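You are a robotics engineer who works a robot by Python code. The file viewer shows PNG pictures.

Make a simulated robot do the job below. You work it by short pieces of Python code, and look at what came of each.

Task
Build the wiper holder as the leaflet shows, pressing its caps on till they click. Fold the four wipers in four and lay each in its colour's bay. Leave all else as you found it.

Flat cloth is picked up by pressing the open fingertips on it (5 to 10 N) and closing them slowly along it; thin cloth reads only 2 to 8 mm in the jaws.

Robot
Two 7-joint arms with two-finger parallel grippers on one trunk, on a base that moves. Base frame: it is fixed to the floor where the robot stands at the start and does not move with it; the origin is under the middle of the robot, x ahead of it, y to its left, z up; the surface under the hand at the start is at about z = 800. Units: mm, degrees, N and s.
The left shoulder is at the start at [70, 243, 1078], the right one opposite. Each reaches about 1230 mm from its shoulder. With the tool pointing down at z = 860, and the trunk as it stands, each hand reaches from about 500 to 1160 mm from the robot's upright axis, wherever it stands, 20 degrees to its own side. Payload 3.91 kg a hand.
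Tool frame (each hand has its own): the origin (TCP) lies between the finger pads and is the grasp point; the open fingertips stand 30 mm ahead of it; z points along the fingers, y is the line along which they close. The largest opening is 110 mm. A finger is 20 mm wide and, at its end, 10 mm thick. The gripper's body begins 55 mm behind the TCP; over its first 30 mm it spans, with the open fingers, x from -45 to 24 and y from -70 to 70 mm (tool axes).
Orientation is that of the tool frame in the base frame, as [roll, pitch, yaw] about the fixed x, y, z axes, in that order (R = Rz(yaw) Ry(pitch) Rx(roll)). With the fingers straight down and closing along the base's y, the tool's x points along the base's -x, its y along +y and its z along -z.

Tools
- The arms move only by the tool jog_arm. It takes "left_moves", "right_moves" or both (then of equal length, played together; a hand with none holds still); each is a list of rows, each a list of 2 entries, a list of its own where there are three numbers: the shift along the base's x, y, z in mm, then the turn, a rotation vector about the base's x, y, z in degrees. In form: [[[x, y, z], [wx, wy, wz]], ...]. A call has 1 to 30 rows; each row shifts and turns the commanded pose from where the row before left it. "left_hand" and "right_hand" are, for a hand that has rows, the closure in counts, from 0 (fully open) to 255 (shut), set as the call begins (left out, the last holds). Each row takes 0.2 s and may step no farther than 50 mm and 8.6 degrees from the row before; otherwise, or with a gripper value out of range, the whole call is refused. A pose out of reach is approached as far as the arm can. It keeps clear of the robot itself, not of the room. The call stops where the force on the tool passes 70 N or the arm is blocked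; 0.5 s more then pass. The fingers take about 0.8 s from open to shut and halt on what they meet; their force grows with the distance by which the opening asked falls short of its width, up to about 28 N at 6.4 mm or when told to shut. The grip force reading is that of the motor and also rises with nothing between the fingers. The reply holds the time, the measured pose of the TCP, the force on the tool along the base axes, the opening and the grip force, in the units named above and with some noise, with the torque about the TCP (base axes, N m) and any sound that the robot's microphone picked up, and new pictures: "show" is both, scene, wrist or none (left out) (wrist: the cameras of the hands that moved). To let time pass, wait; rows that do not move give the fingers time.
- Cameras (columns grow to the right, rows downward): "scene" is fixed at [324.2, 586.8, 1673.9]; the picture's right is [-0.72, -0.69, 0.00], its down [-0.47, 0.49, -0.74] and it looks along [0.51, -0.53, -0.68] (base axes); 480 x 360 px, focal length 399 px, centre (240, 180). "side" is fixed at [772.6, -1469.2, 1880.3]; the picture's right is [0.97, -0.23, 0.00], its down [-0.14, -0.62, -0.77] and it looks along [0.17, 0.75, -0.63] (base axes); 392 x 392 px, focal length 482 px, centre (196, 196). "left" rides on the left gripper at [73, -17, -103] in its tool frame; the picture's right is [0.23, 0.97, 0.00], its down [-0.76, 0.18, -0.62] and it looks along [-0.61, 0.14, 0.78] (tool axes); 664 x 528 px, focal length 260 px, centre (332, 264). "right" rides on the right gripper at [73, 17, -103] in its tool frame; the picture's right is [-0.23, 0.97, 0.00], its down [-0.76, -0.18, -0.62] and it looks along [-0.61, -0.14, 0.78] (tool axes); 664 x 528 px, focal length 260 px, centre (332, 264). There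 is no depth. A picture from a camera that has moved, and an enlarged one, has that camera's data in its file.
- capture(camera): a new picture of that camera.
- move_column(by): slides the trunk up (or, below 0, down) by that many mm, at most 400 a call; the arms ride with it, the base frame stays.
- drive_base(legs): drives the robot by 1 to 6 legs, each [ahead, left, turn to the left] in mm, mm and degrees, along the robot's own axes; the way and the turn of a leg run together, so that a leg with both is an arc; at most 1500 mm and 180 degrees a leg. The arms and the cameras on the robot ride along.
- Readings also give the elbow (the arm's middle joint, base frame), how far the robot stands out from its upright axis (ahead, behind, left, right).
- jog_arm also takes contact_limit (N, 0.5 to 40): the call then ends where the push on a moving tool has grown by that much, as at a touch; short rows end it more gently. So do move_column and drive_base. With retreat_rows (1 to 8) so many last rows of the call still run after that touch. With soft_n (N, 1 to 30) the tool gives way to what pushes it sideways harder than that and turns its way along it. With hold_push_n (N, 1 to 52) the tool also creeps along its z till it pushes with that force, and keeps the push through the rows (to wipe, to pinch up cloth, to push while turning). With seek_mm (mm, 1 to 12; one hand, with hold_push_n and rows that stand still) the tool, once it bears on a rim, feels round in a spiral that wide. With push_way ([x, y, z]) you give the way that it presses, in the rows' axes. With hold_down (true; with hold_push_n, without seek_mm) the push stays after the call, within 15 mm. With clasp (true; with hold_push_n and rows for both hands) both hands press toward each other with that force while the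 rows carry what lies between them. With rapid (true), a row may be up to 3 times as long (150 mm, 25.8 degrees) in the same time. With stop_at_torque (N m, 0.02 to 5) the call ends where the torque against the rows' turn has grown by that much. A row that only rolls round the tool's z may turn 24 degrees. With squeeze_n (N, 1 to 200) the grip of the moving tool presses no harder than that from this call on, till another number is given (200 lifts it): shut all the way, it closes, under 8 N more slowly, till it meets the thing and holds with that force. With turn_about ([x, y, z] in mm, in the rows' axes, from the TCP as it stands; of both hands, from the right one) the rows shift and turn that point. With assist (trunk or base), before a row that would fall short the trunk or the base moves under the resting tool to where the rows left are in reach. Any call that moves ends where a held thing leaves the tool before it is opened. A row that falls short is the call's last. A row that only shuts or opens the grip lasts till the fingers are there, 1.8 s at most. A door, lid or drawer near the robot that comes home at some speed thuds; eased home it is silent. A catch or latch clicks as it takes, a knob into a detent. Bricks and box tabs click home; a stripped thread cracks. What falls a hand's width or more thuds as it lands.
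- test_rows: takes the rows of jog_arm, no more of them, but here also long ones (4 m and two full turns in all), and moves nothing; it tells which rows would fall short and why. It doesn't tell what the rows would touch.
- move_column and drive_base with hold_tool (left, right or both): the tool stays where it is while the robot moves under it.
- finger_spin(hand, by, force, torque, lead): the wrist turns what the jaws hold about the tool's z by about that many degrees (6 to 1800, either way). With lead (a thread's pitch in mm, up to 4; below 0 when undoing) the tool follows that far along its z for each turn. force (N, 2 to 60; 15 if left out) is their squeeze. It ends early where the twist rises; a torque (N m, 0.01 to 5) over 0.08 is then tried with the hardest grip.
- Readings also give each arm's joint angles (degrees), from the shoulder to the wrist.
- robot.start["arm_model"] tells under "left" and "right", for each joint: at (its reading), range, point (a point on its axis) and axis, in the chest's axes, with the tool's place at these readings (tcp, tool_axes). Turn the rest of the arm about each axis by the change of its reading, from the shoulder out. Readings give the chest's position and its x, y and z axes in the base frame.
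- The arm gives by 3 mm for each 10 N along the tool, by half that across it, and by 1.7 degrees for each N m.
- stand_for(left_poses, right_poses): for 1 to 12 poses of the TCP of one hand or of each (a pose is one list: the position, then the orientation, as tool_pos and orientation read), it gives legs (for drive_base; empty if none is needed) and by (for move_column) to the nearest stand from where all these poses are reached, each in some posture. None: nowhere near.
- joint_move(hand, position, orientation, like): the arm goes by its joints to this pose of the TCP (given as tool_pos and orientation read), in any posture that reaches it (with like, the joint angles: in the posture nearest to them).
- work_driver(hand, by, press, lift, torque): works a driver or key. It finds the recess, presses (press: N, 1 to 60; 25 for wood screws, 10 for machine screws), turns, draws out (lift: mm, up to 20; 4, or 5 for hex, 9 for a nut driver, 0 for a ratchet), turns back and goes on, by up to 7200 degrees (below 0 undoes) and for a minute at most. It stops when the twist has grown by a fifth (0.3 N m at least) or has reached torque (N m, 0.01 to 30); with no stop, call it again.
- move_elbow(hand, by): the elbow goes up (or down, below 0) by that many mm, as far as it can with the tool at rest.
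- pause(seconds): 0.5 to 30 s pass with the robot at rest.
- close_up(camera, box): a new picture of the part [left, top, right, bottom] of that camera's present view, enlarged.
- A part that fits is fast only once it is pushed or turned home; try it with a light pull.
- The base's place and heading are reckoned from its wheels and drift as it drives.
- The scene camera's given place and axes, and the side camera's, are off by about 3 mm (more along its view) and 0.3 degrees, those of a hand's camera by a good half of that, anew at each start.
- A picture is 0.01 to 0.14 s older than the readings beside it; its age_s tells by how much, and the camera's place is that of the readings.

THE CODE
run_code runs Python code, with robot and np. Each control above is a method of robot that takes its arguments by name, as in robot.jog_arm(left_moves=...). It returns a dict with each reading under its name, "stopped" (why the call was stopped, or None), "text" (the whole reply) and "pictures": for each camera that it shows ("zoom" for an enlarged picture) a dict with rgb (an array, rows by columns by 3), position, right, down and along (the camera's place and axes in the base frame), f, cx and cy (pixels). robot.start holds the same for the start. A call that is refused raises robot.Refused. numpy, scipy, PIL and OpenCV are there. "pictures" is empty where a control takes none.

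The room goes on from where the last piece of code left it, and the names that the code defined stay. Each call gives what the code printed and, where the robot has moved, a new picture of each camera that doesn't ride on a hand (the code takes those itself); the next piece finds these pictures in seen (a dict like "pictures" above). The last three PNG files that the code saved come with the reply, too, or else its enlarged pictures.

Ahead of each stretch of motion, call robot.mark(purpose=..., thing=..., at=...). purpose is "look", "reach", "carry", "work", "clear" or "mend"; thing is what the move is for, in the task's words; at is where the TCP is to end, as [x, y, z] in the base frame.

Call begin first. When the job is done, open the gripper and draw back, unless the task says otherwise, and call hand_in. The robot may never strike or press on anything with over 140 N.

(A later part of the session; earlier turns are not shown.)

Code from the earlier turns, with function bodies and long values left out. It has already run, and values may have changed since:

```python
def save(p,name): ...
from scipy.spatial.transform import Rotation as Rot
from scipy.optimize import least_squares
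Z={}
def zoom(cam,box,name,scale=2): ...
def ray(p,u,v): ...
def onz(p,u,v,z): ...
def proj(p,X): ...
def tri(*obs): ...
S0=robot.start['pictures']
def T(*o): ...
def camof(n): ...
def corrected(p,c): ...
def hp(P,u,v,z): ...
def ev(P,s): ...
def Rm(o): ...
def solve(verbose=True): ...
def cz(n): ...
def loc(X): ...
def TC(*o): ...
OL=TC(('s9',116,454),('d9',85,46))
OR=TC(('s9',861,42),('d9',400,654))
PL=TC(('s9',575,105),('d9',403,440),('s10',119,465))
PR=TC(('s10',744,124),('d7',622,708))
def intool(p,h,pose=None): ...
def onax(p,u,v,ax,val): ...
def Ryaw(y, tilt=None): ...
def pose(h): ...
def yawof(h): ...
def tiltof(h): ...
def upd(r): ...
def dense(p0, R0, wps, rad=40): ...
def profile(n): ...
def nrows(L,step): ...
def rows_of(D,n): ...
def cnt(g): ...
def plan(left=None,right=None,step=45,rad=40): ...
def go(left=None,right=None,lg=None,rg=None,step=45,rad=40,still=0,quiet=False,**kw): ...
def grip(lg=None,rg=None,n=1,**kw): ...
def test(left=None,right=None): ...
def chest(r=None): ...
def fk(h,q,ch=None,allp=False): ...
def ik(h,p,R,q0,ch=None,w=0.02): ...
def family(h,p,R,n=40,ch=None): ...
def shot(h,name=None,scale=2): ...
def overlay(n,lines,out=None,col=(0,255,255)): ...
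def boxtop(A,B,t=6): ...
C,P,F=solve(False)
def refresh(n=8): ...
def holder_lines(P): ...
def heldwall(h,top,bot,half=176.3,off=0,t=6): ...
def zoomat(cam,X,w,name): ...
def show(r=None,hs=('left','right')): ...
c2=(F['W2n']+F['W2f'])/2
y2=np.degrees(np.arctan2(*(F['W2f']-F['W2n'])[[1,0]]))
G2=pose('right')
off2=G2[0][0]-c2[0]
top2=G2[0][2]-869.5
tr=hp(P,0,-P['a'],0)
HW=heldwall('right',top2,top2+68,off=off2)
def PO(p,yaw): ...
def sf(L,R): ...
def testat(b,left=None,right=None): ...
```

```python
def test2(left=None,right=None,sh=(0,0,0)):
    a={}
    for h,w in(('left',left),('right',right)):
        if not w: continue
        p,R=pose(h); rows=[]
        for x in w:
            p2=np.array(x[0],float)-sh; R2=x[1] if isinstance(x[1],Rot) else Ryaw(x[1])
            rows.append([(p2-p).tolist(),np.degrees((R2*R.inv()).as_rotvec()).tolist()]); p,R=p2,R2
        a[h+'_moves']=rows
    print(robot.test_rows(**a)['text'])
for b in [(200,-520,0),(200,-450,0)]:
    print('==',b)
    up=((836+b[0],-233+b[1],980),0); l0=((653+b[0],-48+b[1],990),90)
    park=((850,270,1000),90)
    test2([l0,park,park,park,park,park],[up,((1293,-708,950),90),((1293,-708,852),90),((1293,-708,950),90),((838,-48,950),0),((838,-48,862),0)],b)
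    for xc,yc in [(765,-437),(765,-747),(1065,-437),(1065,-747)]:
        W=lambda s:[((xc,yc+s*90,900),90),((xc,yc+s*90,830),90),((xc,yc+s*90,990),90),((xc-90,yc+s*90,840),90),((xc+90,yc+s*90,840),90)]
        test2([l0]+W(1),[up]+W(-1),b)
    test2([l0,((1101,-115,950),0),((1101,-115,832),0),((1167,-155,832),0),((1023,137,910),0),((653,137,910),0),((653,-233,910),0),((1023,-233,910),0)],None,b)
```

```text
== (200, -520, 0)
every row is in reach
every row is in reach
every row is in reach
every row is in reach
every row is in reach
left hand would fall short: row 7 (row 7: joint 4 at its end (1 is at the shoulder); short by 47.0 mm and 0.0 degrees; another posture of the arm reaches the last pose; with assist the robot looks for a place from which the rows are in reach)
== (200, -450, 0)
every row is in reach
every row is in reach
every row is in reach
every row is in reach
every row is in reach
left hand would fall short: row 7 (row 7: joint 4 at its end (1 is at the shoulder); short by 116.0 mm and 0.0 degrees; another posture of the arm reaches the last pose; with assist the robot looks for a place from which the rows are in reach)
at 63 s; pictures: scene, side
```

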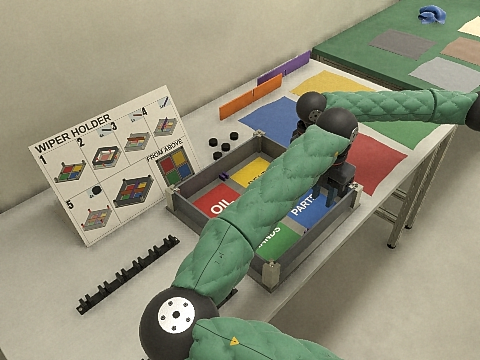

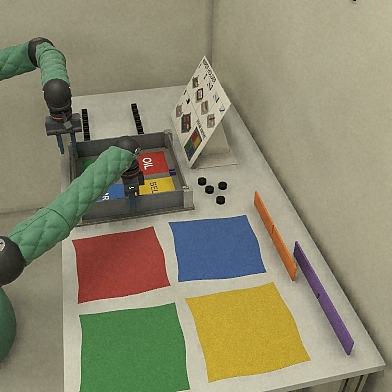

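```python
go(right=[([836,-233,985],None)])
robot.mark(purpose='reach',thing='orange divider of the wiper holder',at=[1250.6,-450.8,852])
r=upd(robot.drive_base(legs=[[200,-518,0]])); show(r); print(r['robot x, y, heading'],r['chest position'])
shot('left','lb'); overlay('lb',holder_lines(P)+[[F[k]] for k in F if k.startswith('c_')])
shot('right','rb'); overlay('rb',holder_lines(P)+[[F[k]] for k in F if k.startswith('c_')]+[boxtop(PL[0],PR[0])])
```

```text
right [ 836.6 -233.5  981.9] yaw -0.20 tilt [0.2, -0.0] F [0.1, 0.1, -0.5] M [-0.01, 0.02, -0.01] gap 25.8 gf 0.0 q [90, 44, -80, 94, 91, -100, 51] elb [486.0, -590.0, 1089.0]
  clock 64.0 stopped None []
left [ 858.8 -569.9  989.6] yaw 90.20 tilt [-0.3, 0.1] F [-0.1, 0.2, -0.1] M [-0.03, 0.0, -0.01] gap 29.8 gf 0.1 q [94, 26, -83, 111, -84, 97, -4] elb [775.0, -75.0, 1121.0]
right [1041.8 -755.3  981.5] yaw -0.10 tilt [0.2, -0.0] F [0.1, 0.0, -0.3] M [0.0, 0.02, 0.0] gap 25.8 gf 0.1 q [90, 44, -80, 95, 91, -100, 51] elb [692.0, -1112.0, 1089.0]
  clock 67.9 stopped None []
[205.0, -522.9, -0.1] [216.8, -524.8, 1078.2]
at 68 s; pictures: scene, side, lb.png, rb.png
```

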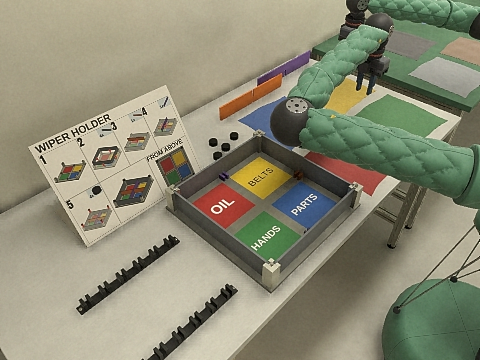

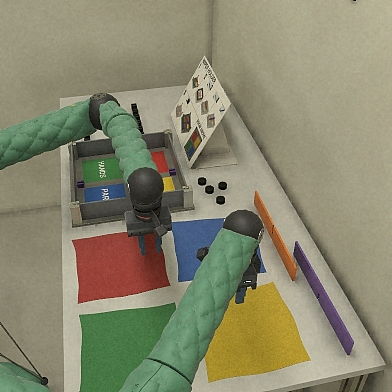

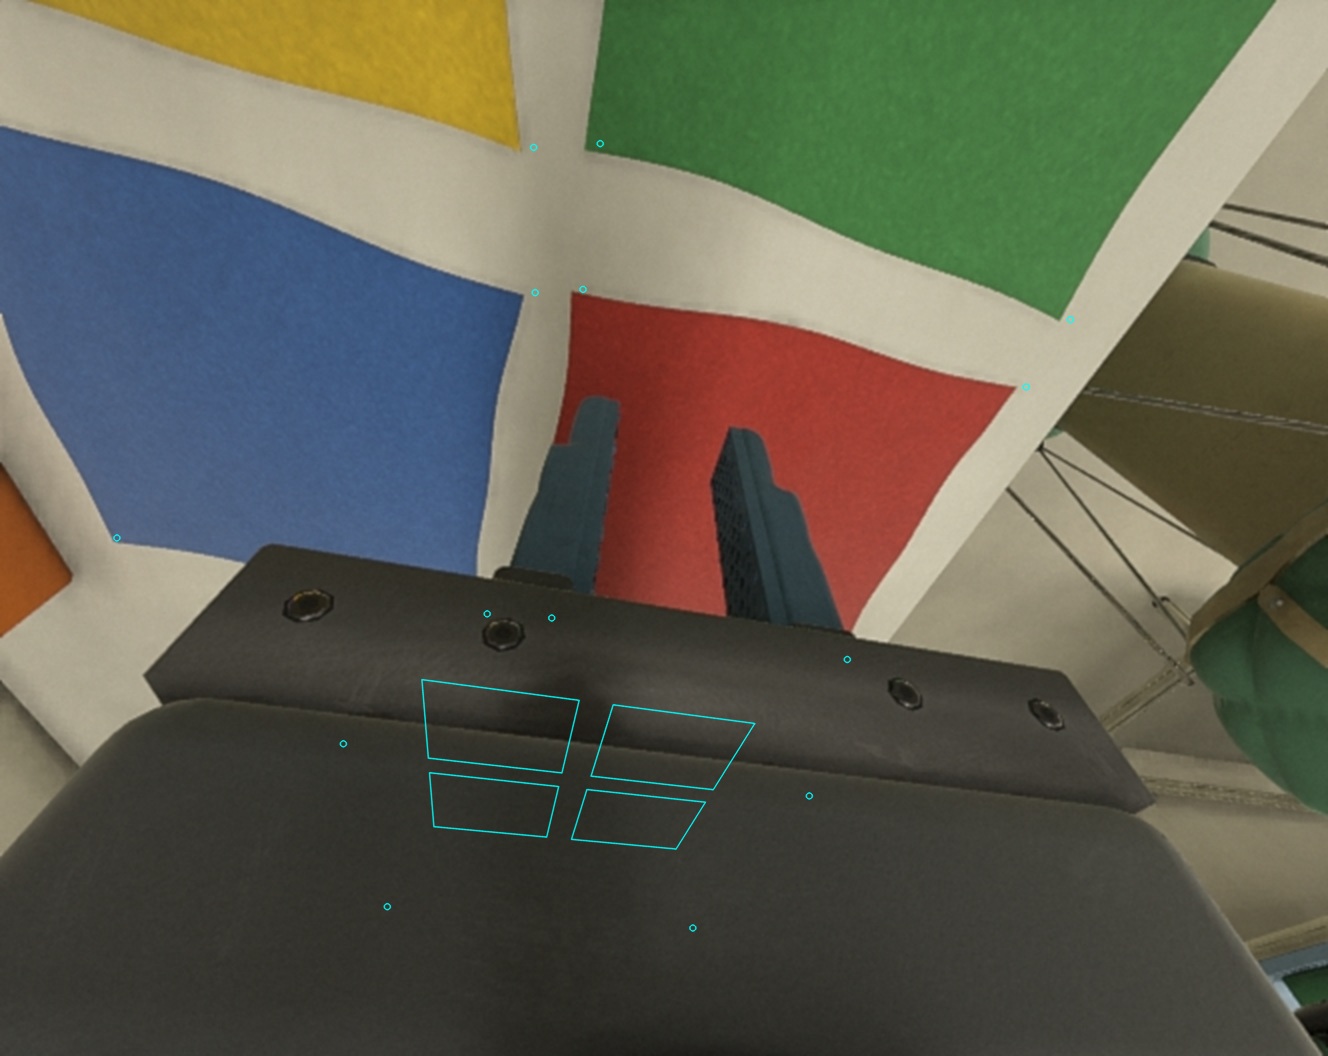

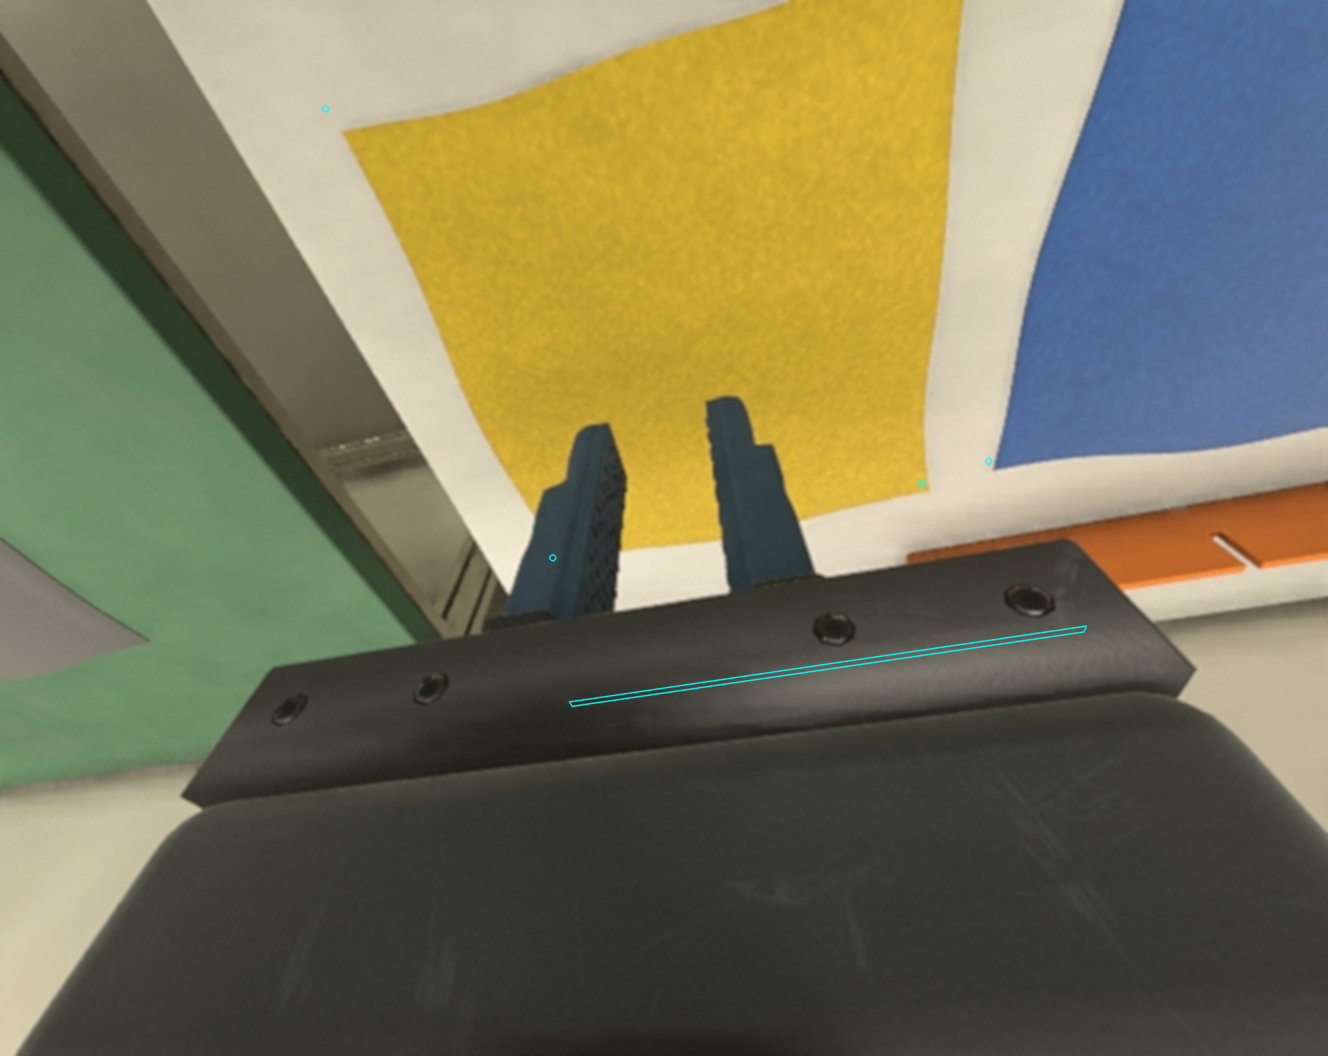

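```python
import copy
W_F=copy.deepcopy(F); W_P=dict(P)
W_F.update(OL=OL[0],OR=OR[0],PL=PL[0],PR=PR[0],cap4=np.array([1139.2,-232.0,815.9]))
OL=TC(('s9',116,454),('d9',85,46)); OR=TC(('s9',861,42),('d9',400,654)); PL=TC(('s9',575,105),('d9',403,440),('s10',119,465)); PR=TC(('s10',744,124),('d7',622,708))
W_F.update(OL=OL[0],OR=OR[0],PL=PL[0],PR=PR[0],cap4=onz(cz('s4'),349,233,W_F['cap1'][2]))
DR=np.zeros(4); PIV=np.array([900.,-400,0])
def w2t(X,d=None):
    d=DR if d is None else d
    return Rot.from_euler('z',d[2],degrees=True).apply(np.asarray(X,float)-PIV)+PIV+[d[0],d[1],d[3]]
def czr(n): return corrected(Z[n],C[camof(n)])
def told(p):
    q=dict(p); q['position']=w2t(p['position']); R=Rot.from_euler('z',DR[2],degrees=True)
    for k in('right','down','along'): q[k]=R.apply(p[k])
    return q
def cz(n):
    return told(czr(n)) if camof(n) in('scene','side') else czr(n)
def applyDR():
    global F,P
    F={k:w2t(v) for k,v in W_F.items()}
    P=dict(W_P); c=w2t([W_P['cx'],W_P['cy'],0]); P['cx'],P['cy']=c[:2]; P['yaw']=W_P['yaw']+DR[2]
    for k in('zp','zs','zt','zc'): P[k]=W_P[k]+DR[3]
def fitDR(obs):
    global DR
    def f(d):
        r=[]
        for X,n,u,v in obs:
            X=W_F[X] if isinstance(X,str) else X
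            r.extend(proj(czr(n),w2t(X,d))-[u,v])
        return np.array(r+[d[3]/1.0*2])
    s=least_squares(f,DR,loss='soft_l1',f_scale=3); DR=s.x; print('DR',np.round(DR,2).tolist(),'res',s.fun.round(1)); applyDR()
DOBS=[('c_yellow_NL','lb',520,151),('c_green_FL','lb',585,151),('c_blue_NR','lb',523,295),('c_red_FR','lb',571,292),('c_green_NL','lb',1059,321),('c_red_NR','lb',1016,387),('c_blue_FL','lb',114,543),
('c_yellow_NR','rb',343,131),('c_yellow_FL','rb',929,491),('c_blue_FR','rb',994,469)]
fitDR(DOBS)
print({k:F[k] for k in('OL','OR','PL','PR')},P['cx'],P['cy'],P['yaw'])
zoom('scene',[160,120,370,295],'chk')
```

```text
DR [4.98, 2.99, 0.36, 0.15] res [-1.1  0.9  0.2 -3.4  0.3  1.1 -0.1  0.6 -0.  -1.6 -0.   0.  -1.4 -0.9  0.8 -1.2 -0.1 -0.9  1.4 -1.   0.3]
{'OL': array([1254.2, -265.4,  859.3]), 'OR': array([1255.9, -624.7,  859.7]), 'PL': array([1297.5, -522.7,  860.1]), 'PR': array([1301.4, -880.8,  859.9])} 840.5564991669647 -45.61543212992431 0.29142757852019807
at 68 s; pictures: chk.png
```

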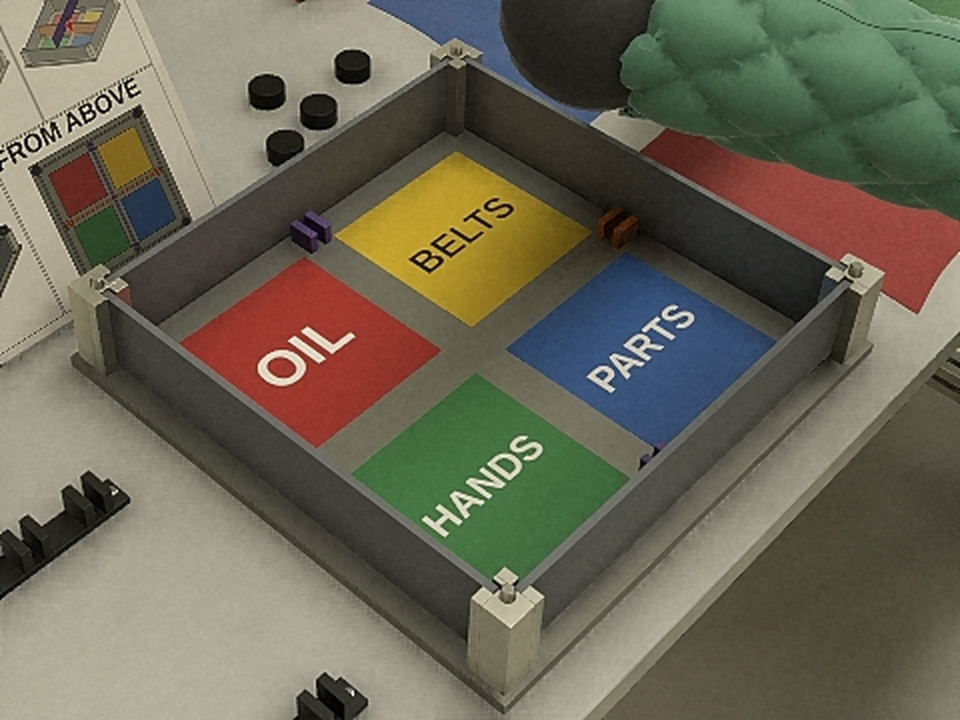

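```python
cO=(F['OL']+F['OR'])/2; dO=(F['OL']-F['OR'])/np.linalg.norm(F['OL']-F['OR']); yO=np.degrees(np.arctan2(dO[1],dO[0])); print(cO,yO)
gO=cO+22*dO
robot.mark(purpose='reach',thing='orange divider of the wiper holder',at=[gO[0],gO[1],853])
go(left=[([gO[0]-30,gO[1]-10,960],Ryaw(yO),60),([gO[0],gO[1],905],Ryaw(yO))],lg=28)
shot('left','lo'); overlay('lo',[boxtop(F['OL'],cO+4.5*dO),boxtop(F['OR'],cO-4.5*dO),boxtop(F['PL'],F['PR'])]+[[F[k]] for k in F if k.startswith('c_')])
zoom('side',[150,0,392,242],'droom')
```

```text
[1255.1 -445.   859.5] 90.28091501993616
left [1254.9 -421.7  904.8] yaw 90.20 tilt [-0.1, 0.3] F [-0.3, 0.1, -0.1] M [-0.01, -0.03, -0.01] gap 29.8 gf 0.1 q [90, 15, -86, 49, -93, 93, -56] elb [806.0, -175.0, 1083.0]
  clock 70.8 stopped None []
at 71 s; pictures: scene, side, lo.png, droom.png
```

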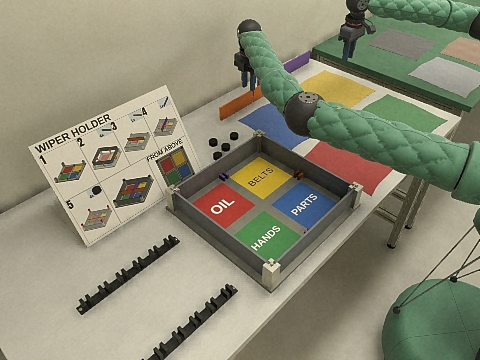

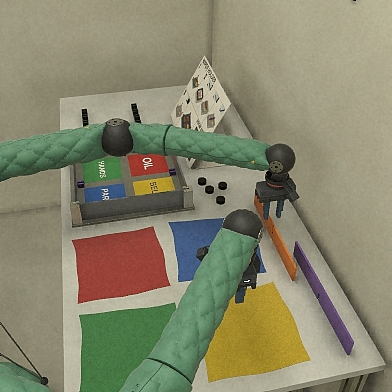

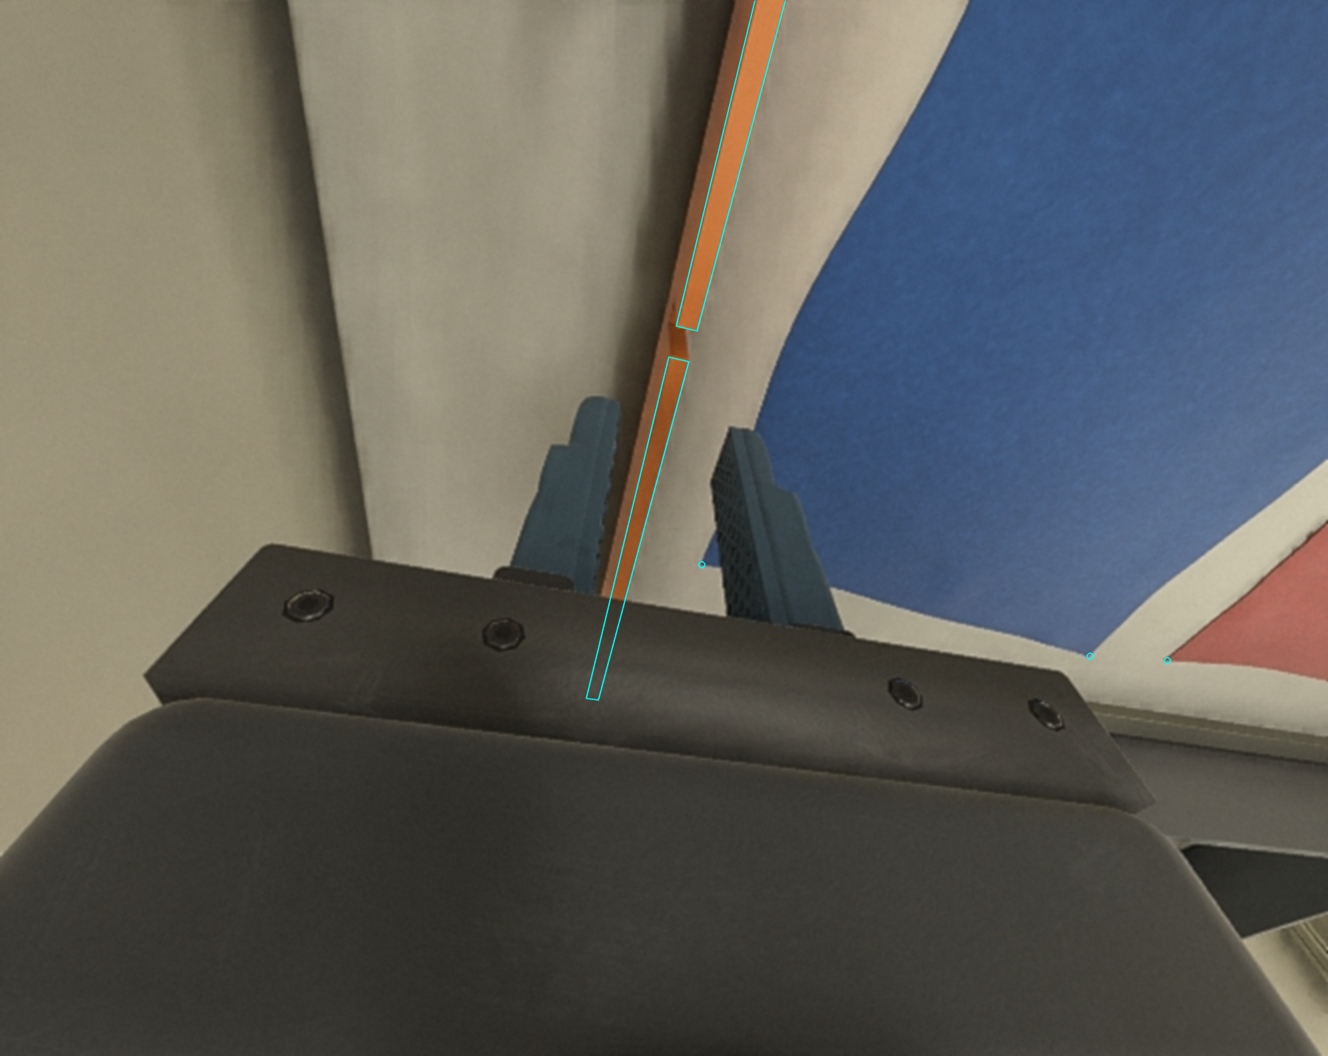

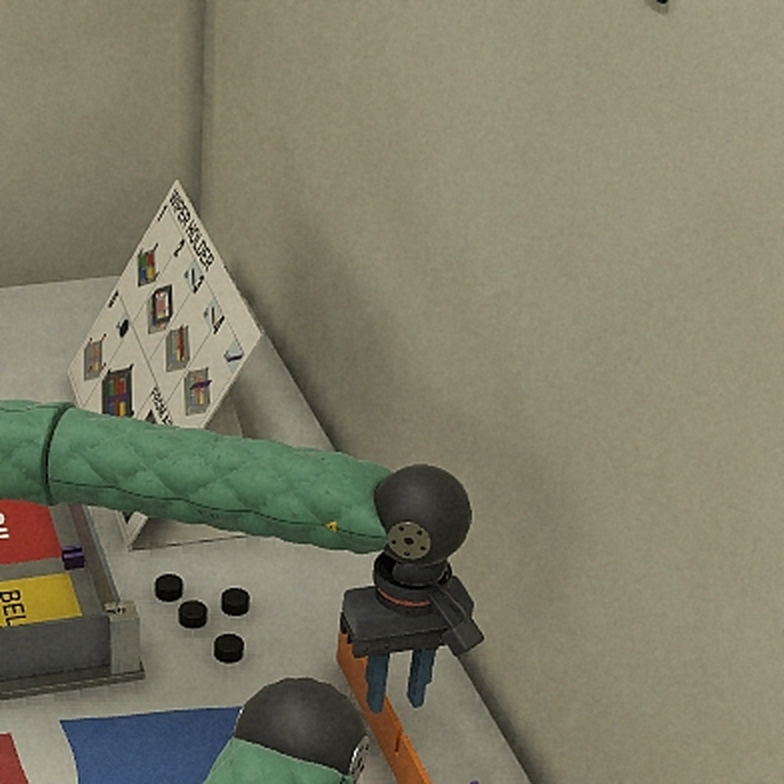

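```python
go(left=[([gO[0],gO[1],853],Ryaw(yO))],step=22)
grip(lg=0)
GO=pose('left'); offO=(GO[0]-cO)@dO; topO=GO[0][2]-859.5; print(offO,topO)
tO=hp(P,0,offO,0)
robot.mark(purpose='carry',thing='orange divider of the wiper holder',at=[tO[0],tO[1],862])
go(left=[([gO[0]-5,gO[1],962],None,45),([tO[0],tO[1],962],Ryaw(90+P['yaw']),20),([tO[0],tO[1],936],None)],step=42)
HW=heldwall('left',topO,topO+58,half=179.7,off=offO)
shot('left','lh'); overlay('lh',holder_lines(P)+HW)
zoomat('scene',hp(W_P,0,185,890),70,'sA'); overlay('sA',holder_lines(P)+HW)
zoomat('side',hp(W_P,0,-185,890),60,'dB'); overlay('dB',holder_lines(P)+HW)
```

```text
left [1254.7 -424.   852.9] yaw 90.20 tilt [0.0, -0.4] F [0.0, 0.3, 0.0] M [-0.03, 0.0, 0.01] gap 29.8 gf 0.0 q [87, 15, -87, 49, -94, 89, -56] elb [806.0, -174.0, 1057.0]
  clock 72.2 stopped None []
left [1254.1 -424.1  853.3] yaw 90.20 tilt [0.0, -0.3] F [-0.4, -0.1, -0.2] M [-0.01, 0.03, 0.01] gap 5.7 gf 27.5 q [88, 15, -87, 49, -94, 89, -56] elb [806.0, -174.0, 1057.0]
  clock 73.0 stopped None ['left_mean force: [-0.25, 0.02, -0.01]', 'right_mean force: [0.1, -0.14, -0.36]']
20.943771614130277 -6.2000000000000455
left [840.7 -24.9 936. ] yaw 90.50 tilt [0.0, -0.0] F [-0.1, 0.1, -2.0] M [0.02, -0.01, -0.01] gap 5.7 gf 28.4 q [88, 79, -82, 116, -88, 96, -52] elb [413.0, 244.1, 1080.0]
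  clock 77.8 stopped None []
at 78 s; pictures: scene, side, lh.png, sA.png, dB.png
```

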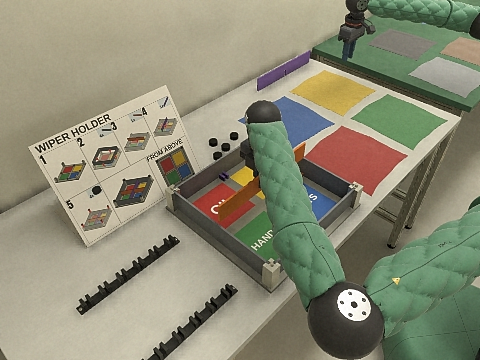

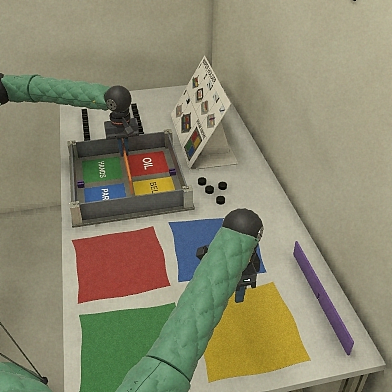

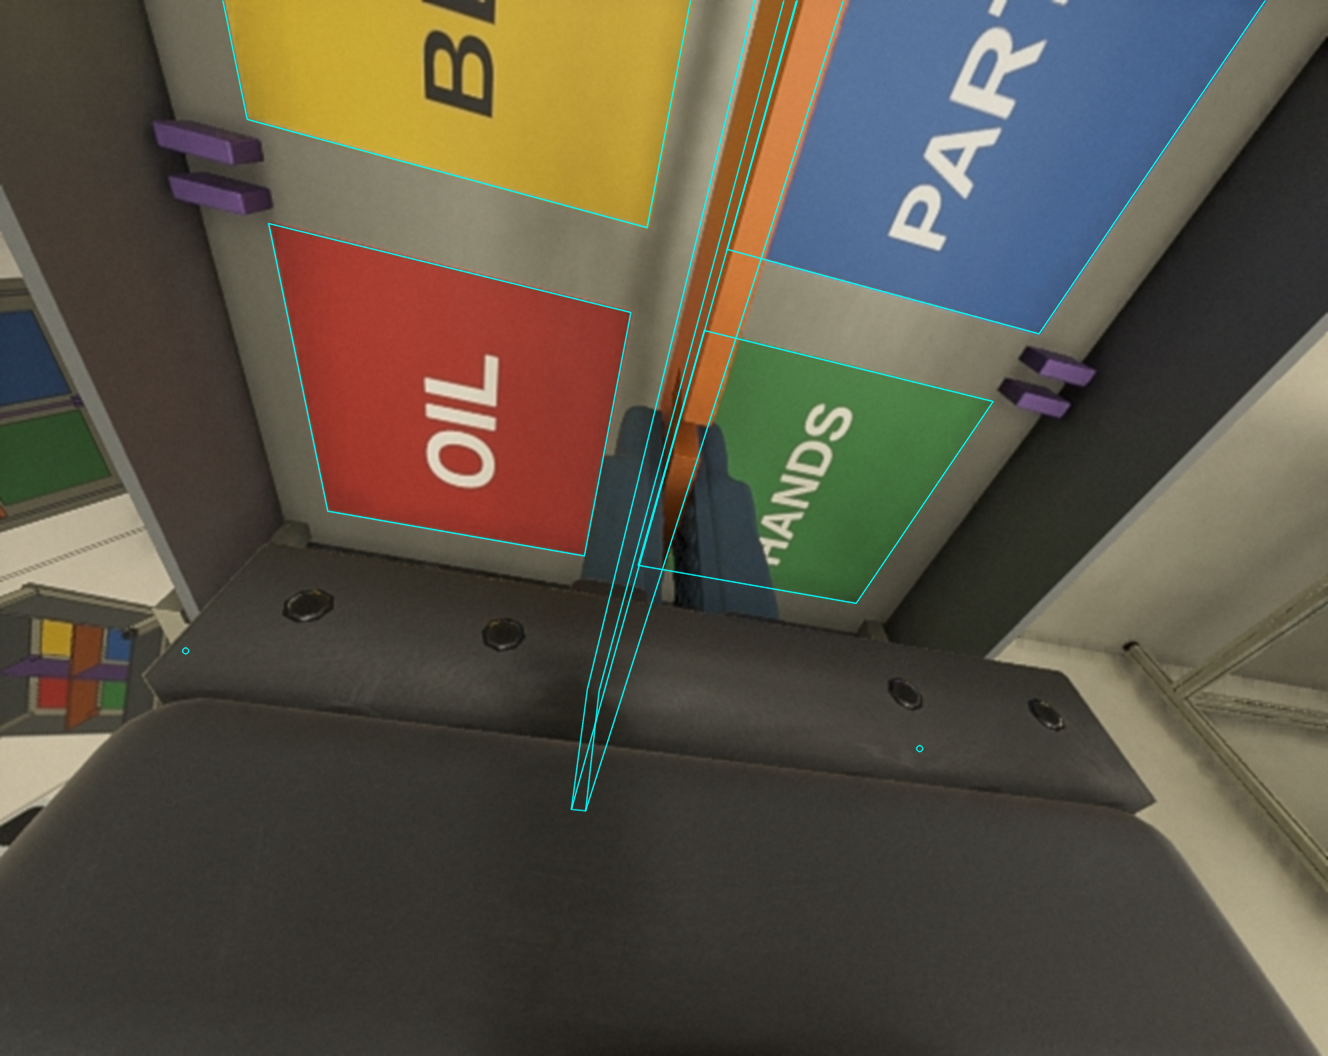

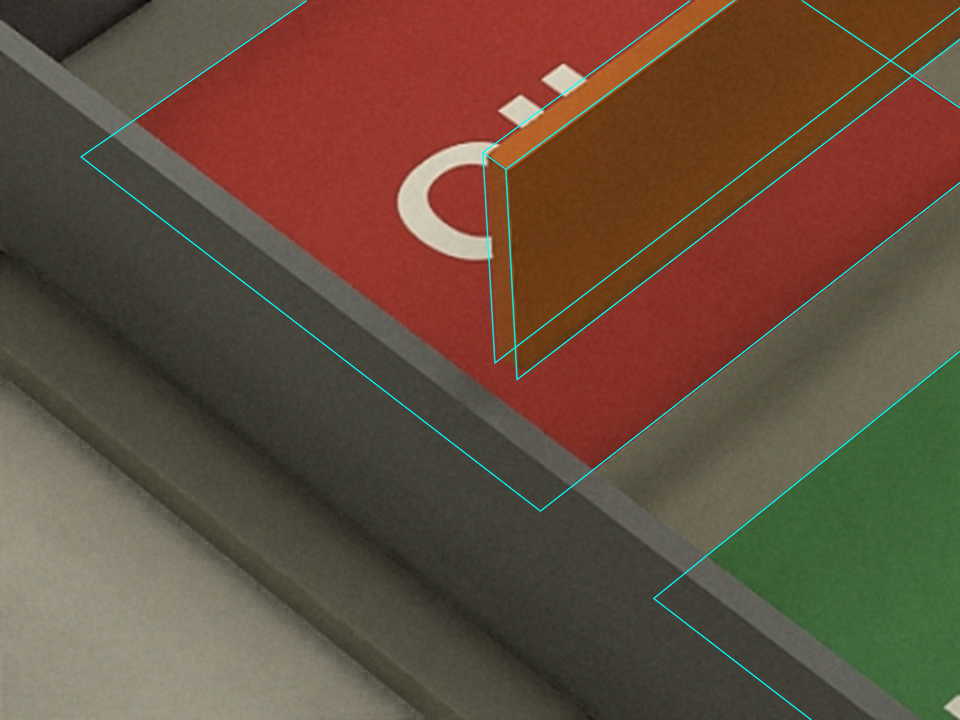

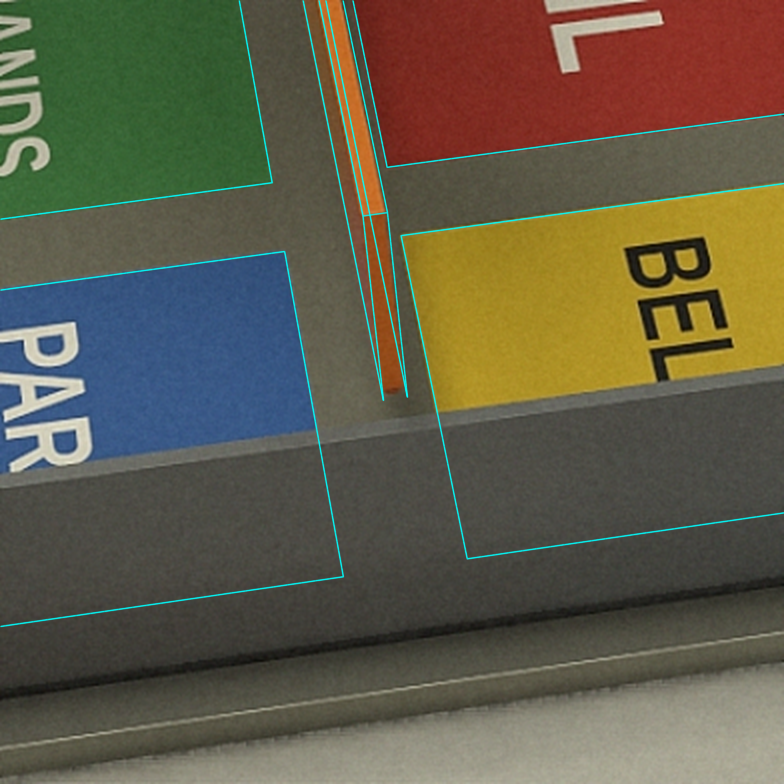

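```python
robot.mark(purpose='work',thing='orange divider of the wiper holder',at=[tO[0],tO[1],862])
r=go(left=[([tO[0],tO[1],932],Ryaw(90.35),1),([tO[0],tO[1],860.5],None)],step=8,contact_limit=7)
print('table back edge', onz(cz('lo'),290,0,801),onz(cz('lo'),371,555,801))
q=intool(cz('lo'),'left',Z['lo']['pose'])
for uv in [(270,545),(147,675),(1062,672),(1153,800),(160,705),(1140,815)]: print(uv,onax(q,*uv,0,24))
sd=told(corrected(S0['side'],C['side']))
a=onz(sd,0,214,0); b=onz(sd,60,208,0); print('left wall foot',a,b); print('corner',onax(cz('droom'),203,100,1,b[1]))
```

```text
left [840.3 -24.6 863.3] yaw 90.50 tilt [0.0, -0.2] F [0.6, 2.1, 4.6] M [0.11, -0.09, 0.02] gap 5.7 gf 28.5 q [85, 79, -87, 116, -92, 89, -52] elb [410.0, 245.0, 1069.0]
  clock 81.2 stopped None []
table back edge [1379.5 -493.8  801. ] [1380.2 -280.5  801. ]
(270, 545) [ 24.  -52.5 -57.4]
(147, 675) [ 24.  -52.8 -75.2]
(1062, 672) [ 24.   52.9 -57.3]
(1153, 800) [ 24.   52.9 -75.2]
(160, 705) [ 24.  -50.  -77.8]
(1140, 815) [ 24.   49.4 -77.2]
left wall foot [114.2 866.2  -0. ] [459.3 844.9   0. ]
corner [1377.6  844.9  993. ]
at 81 s; pictures: scene, side
```

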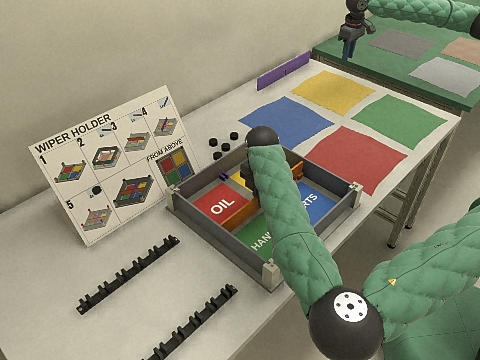

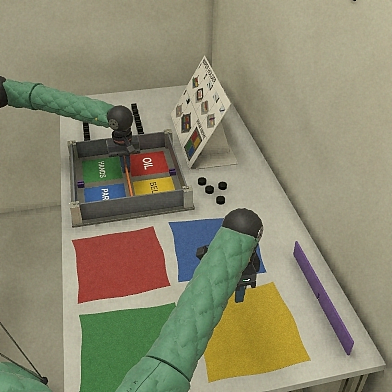

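```python
robot.mark(purpose='clear',thing='orange divider of the wiper holder',at=[870,230,1000])
grip(lg=26)
cP=(F['PL']+F['PR'])/2; dP=(F['PL']-F['PR'])/np.linalg.norm(F['PL']-F['PR']); yP=np.degrees(np.arctan2(dP[1],dP[0])); print(cP,yP)
gP=cP+22*dP
robot.mark(purpose='reach',thing='purple divider of the wiper holder',at=[gP[0],gP[1],853])
go(left=[([840.3,-24.6,960],None,40),([870,230,1000],Ryaw(60))],right=[([gP[0]-40,gP[1]-8,960],Ryaw(yP),50),([gP[0],gP[1],905],Ryaw(yP))])
shot('right','rp'); overlay('rp',[boxtop(F['PL'],F['PR']),[cP-[3,0,29]]]+[[F[k]] for k in F if k.startswith('c_')])
zoom('scene',[160,120,370,295],'chk')
```

```text
left [839.6 -24.  863.7] yaw 90.50 tilt [-0.1, -0.0] F [-0.2, 0.0, -0.3] M [0.03, -0.02, 0.0] gap 25.8 gf 0.0 q [85, 79, -86, 116, -92, 89, -52] elb [409.0, 245.0, 1069.0]
  clock 83.2 stopped None ['left_mean force: [-0.24, 0.04, -0.13]', 'right_mean force: [0.04, 0.12, -0.22]']
[1299.4 -701.8  860. ] 90.62686618786196
left [869.7 229.3 997. ] yaw 60.00 tilt [0.09, -0.05] F [-0.4, 0.1, -0.1] M [-0.01, -0.05, -0.01] gap 25.8 gf 0.0 q [92, 84, -80, 92, -90, 102, -112] elb [370.0, 254.0, 1090.0]
right [1299.1 -681.6  905.1] yaw 90.60 tilt [-0.1, 0.2] F [0.1, -0.3, -0.1] M [0.05, 0.02, 0.0] gap 25.8 gf 0.1 q [90, 12, -84, 34, 85, -93, -69] elb [813.0, -838.0, 1081.0]
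  clock 86.8 stopped None []
at 87 s; pictures: scene, side, rp.png, chk.png
```

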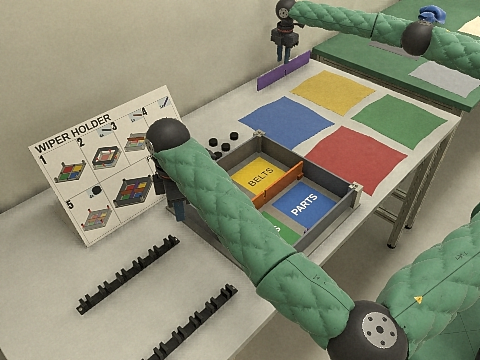

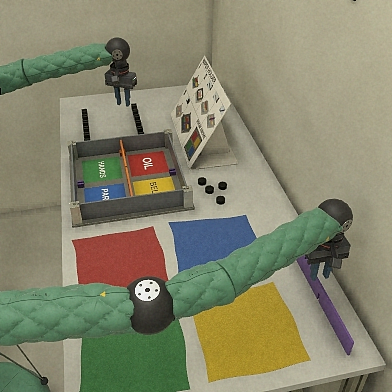

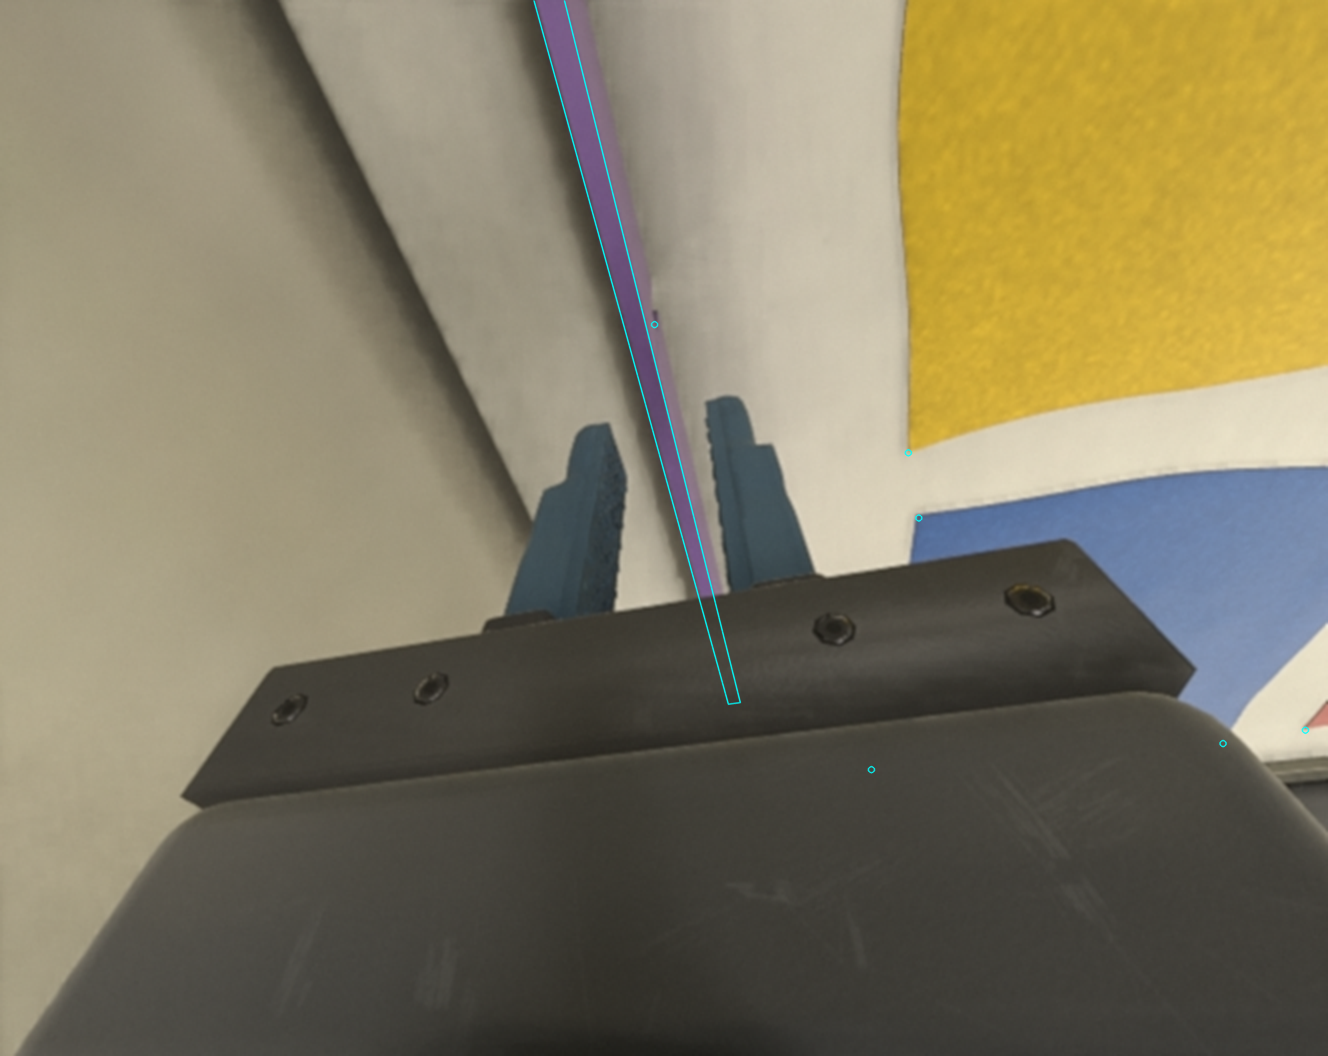

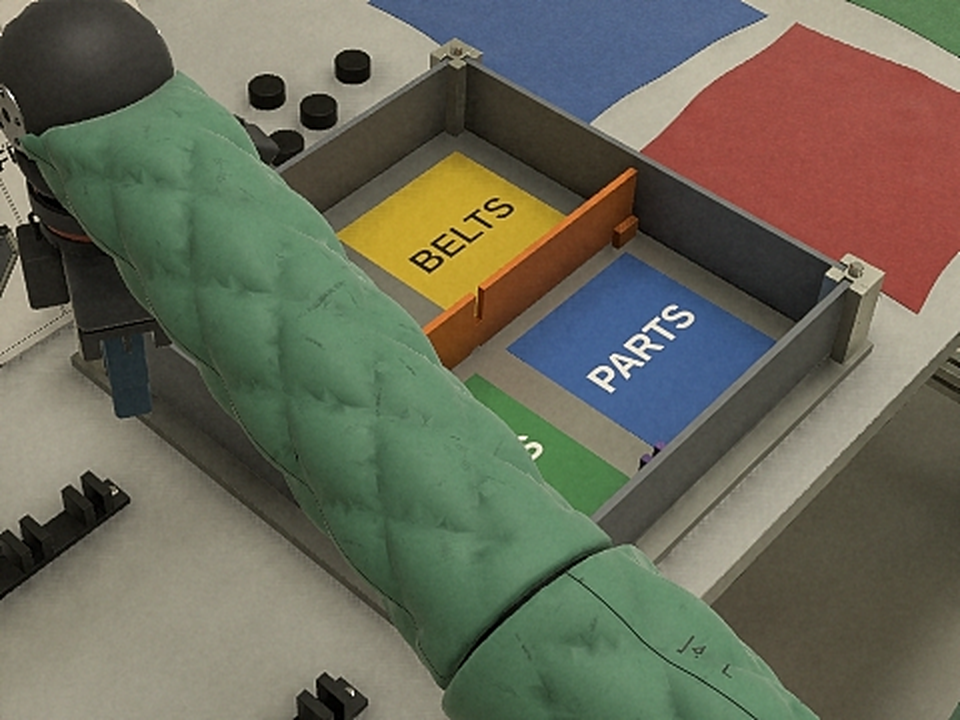

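```python
zoomat('scene',hp(W_P,0,0,868),50,'sN')
go(right=[([gP[0],gP[1],853],Ryaw(yP))],step=22)
grip(rg=0)
GP=pose('right'); offP=(GP[0]-cP)@dP; topP=GP[0][2]-860; print(offP,topP)
tP=hp(P,offP,0,0)
robot.mark(purpose='carry',thing='purple divider of the wiper holder',at=[tP[0],tP[1],862])
go(right=[([gP[0]-15,gP[1],962],None,45),([1150,-480,965],Ryaw(80),80),([tP[0],tP[1],962],Ryaw(P['yaw']),20),([tP[0],tP[1],936],None)],step=44)
HW=heldwall('right',topP,topP+58,half=179.7,off=offP)
shot('right','rh'); overlay('rh',holder_lines(P)+HW)
z=zoomat('side',hp(W_P,0,0,890),60,'dB'); overlay('dB',holder_lines(P)+HW)
```

```text
right [1299.7 -678.4  852.8] yaw 90.60 tilt [0.1, 0.0] F [0.4, 0.1, -0.1] M [0.0, 0.07, 0.0] gap 25.8 gf 0.2 q [87, 12, -83, 34, 83, -90, -69] elb [812.0, -836.0, 1052.0]
  clock 87.7 stopped None []
right [1299.3 -678.8  852.2] yaw 90.70 tilt [0.1, 0.1] F [0.5, -0.1, -0.2] M [0.05, 0.06, 0.04] gap 5.7 gf 27.7 q [87, 12, -83, 34, 83, -90, -69] elb [812.0, -836.0, 1052.0]
  clock 88.5 stopped None ['left_mean force: [-0.12, 0.17, -0.09]', 'right_mean force: [0.35, 0.01, -0.06]']
22.951109954470063 -7.7999999999999545
right [863.7 -48.3 936.2] yaw 0.40 tilt [-0.4, -0.0] F [0.2, 0.0, -1.9] M [0.0, -0.01, -0.01] gap 5.7 gf 28.6 q [90, -20, -83, 65, 86, -96, 84] elb [772.0, -547.0, 1083.0]
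  clock 94.2 stopped None []
at 94 s; pictures: scene, side, sN.png, rh.png, dB.png
```

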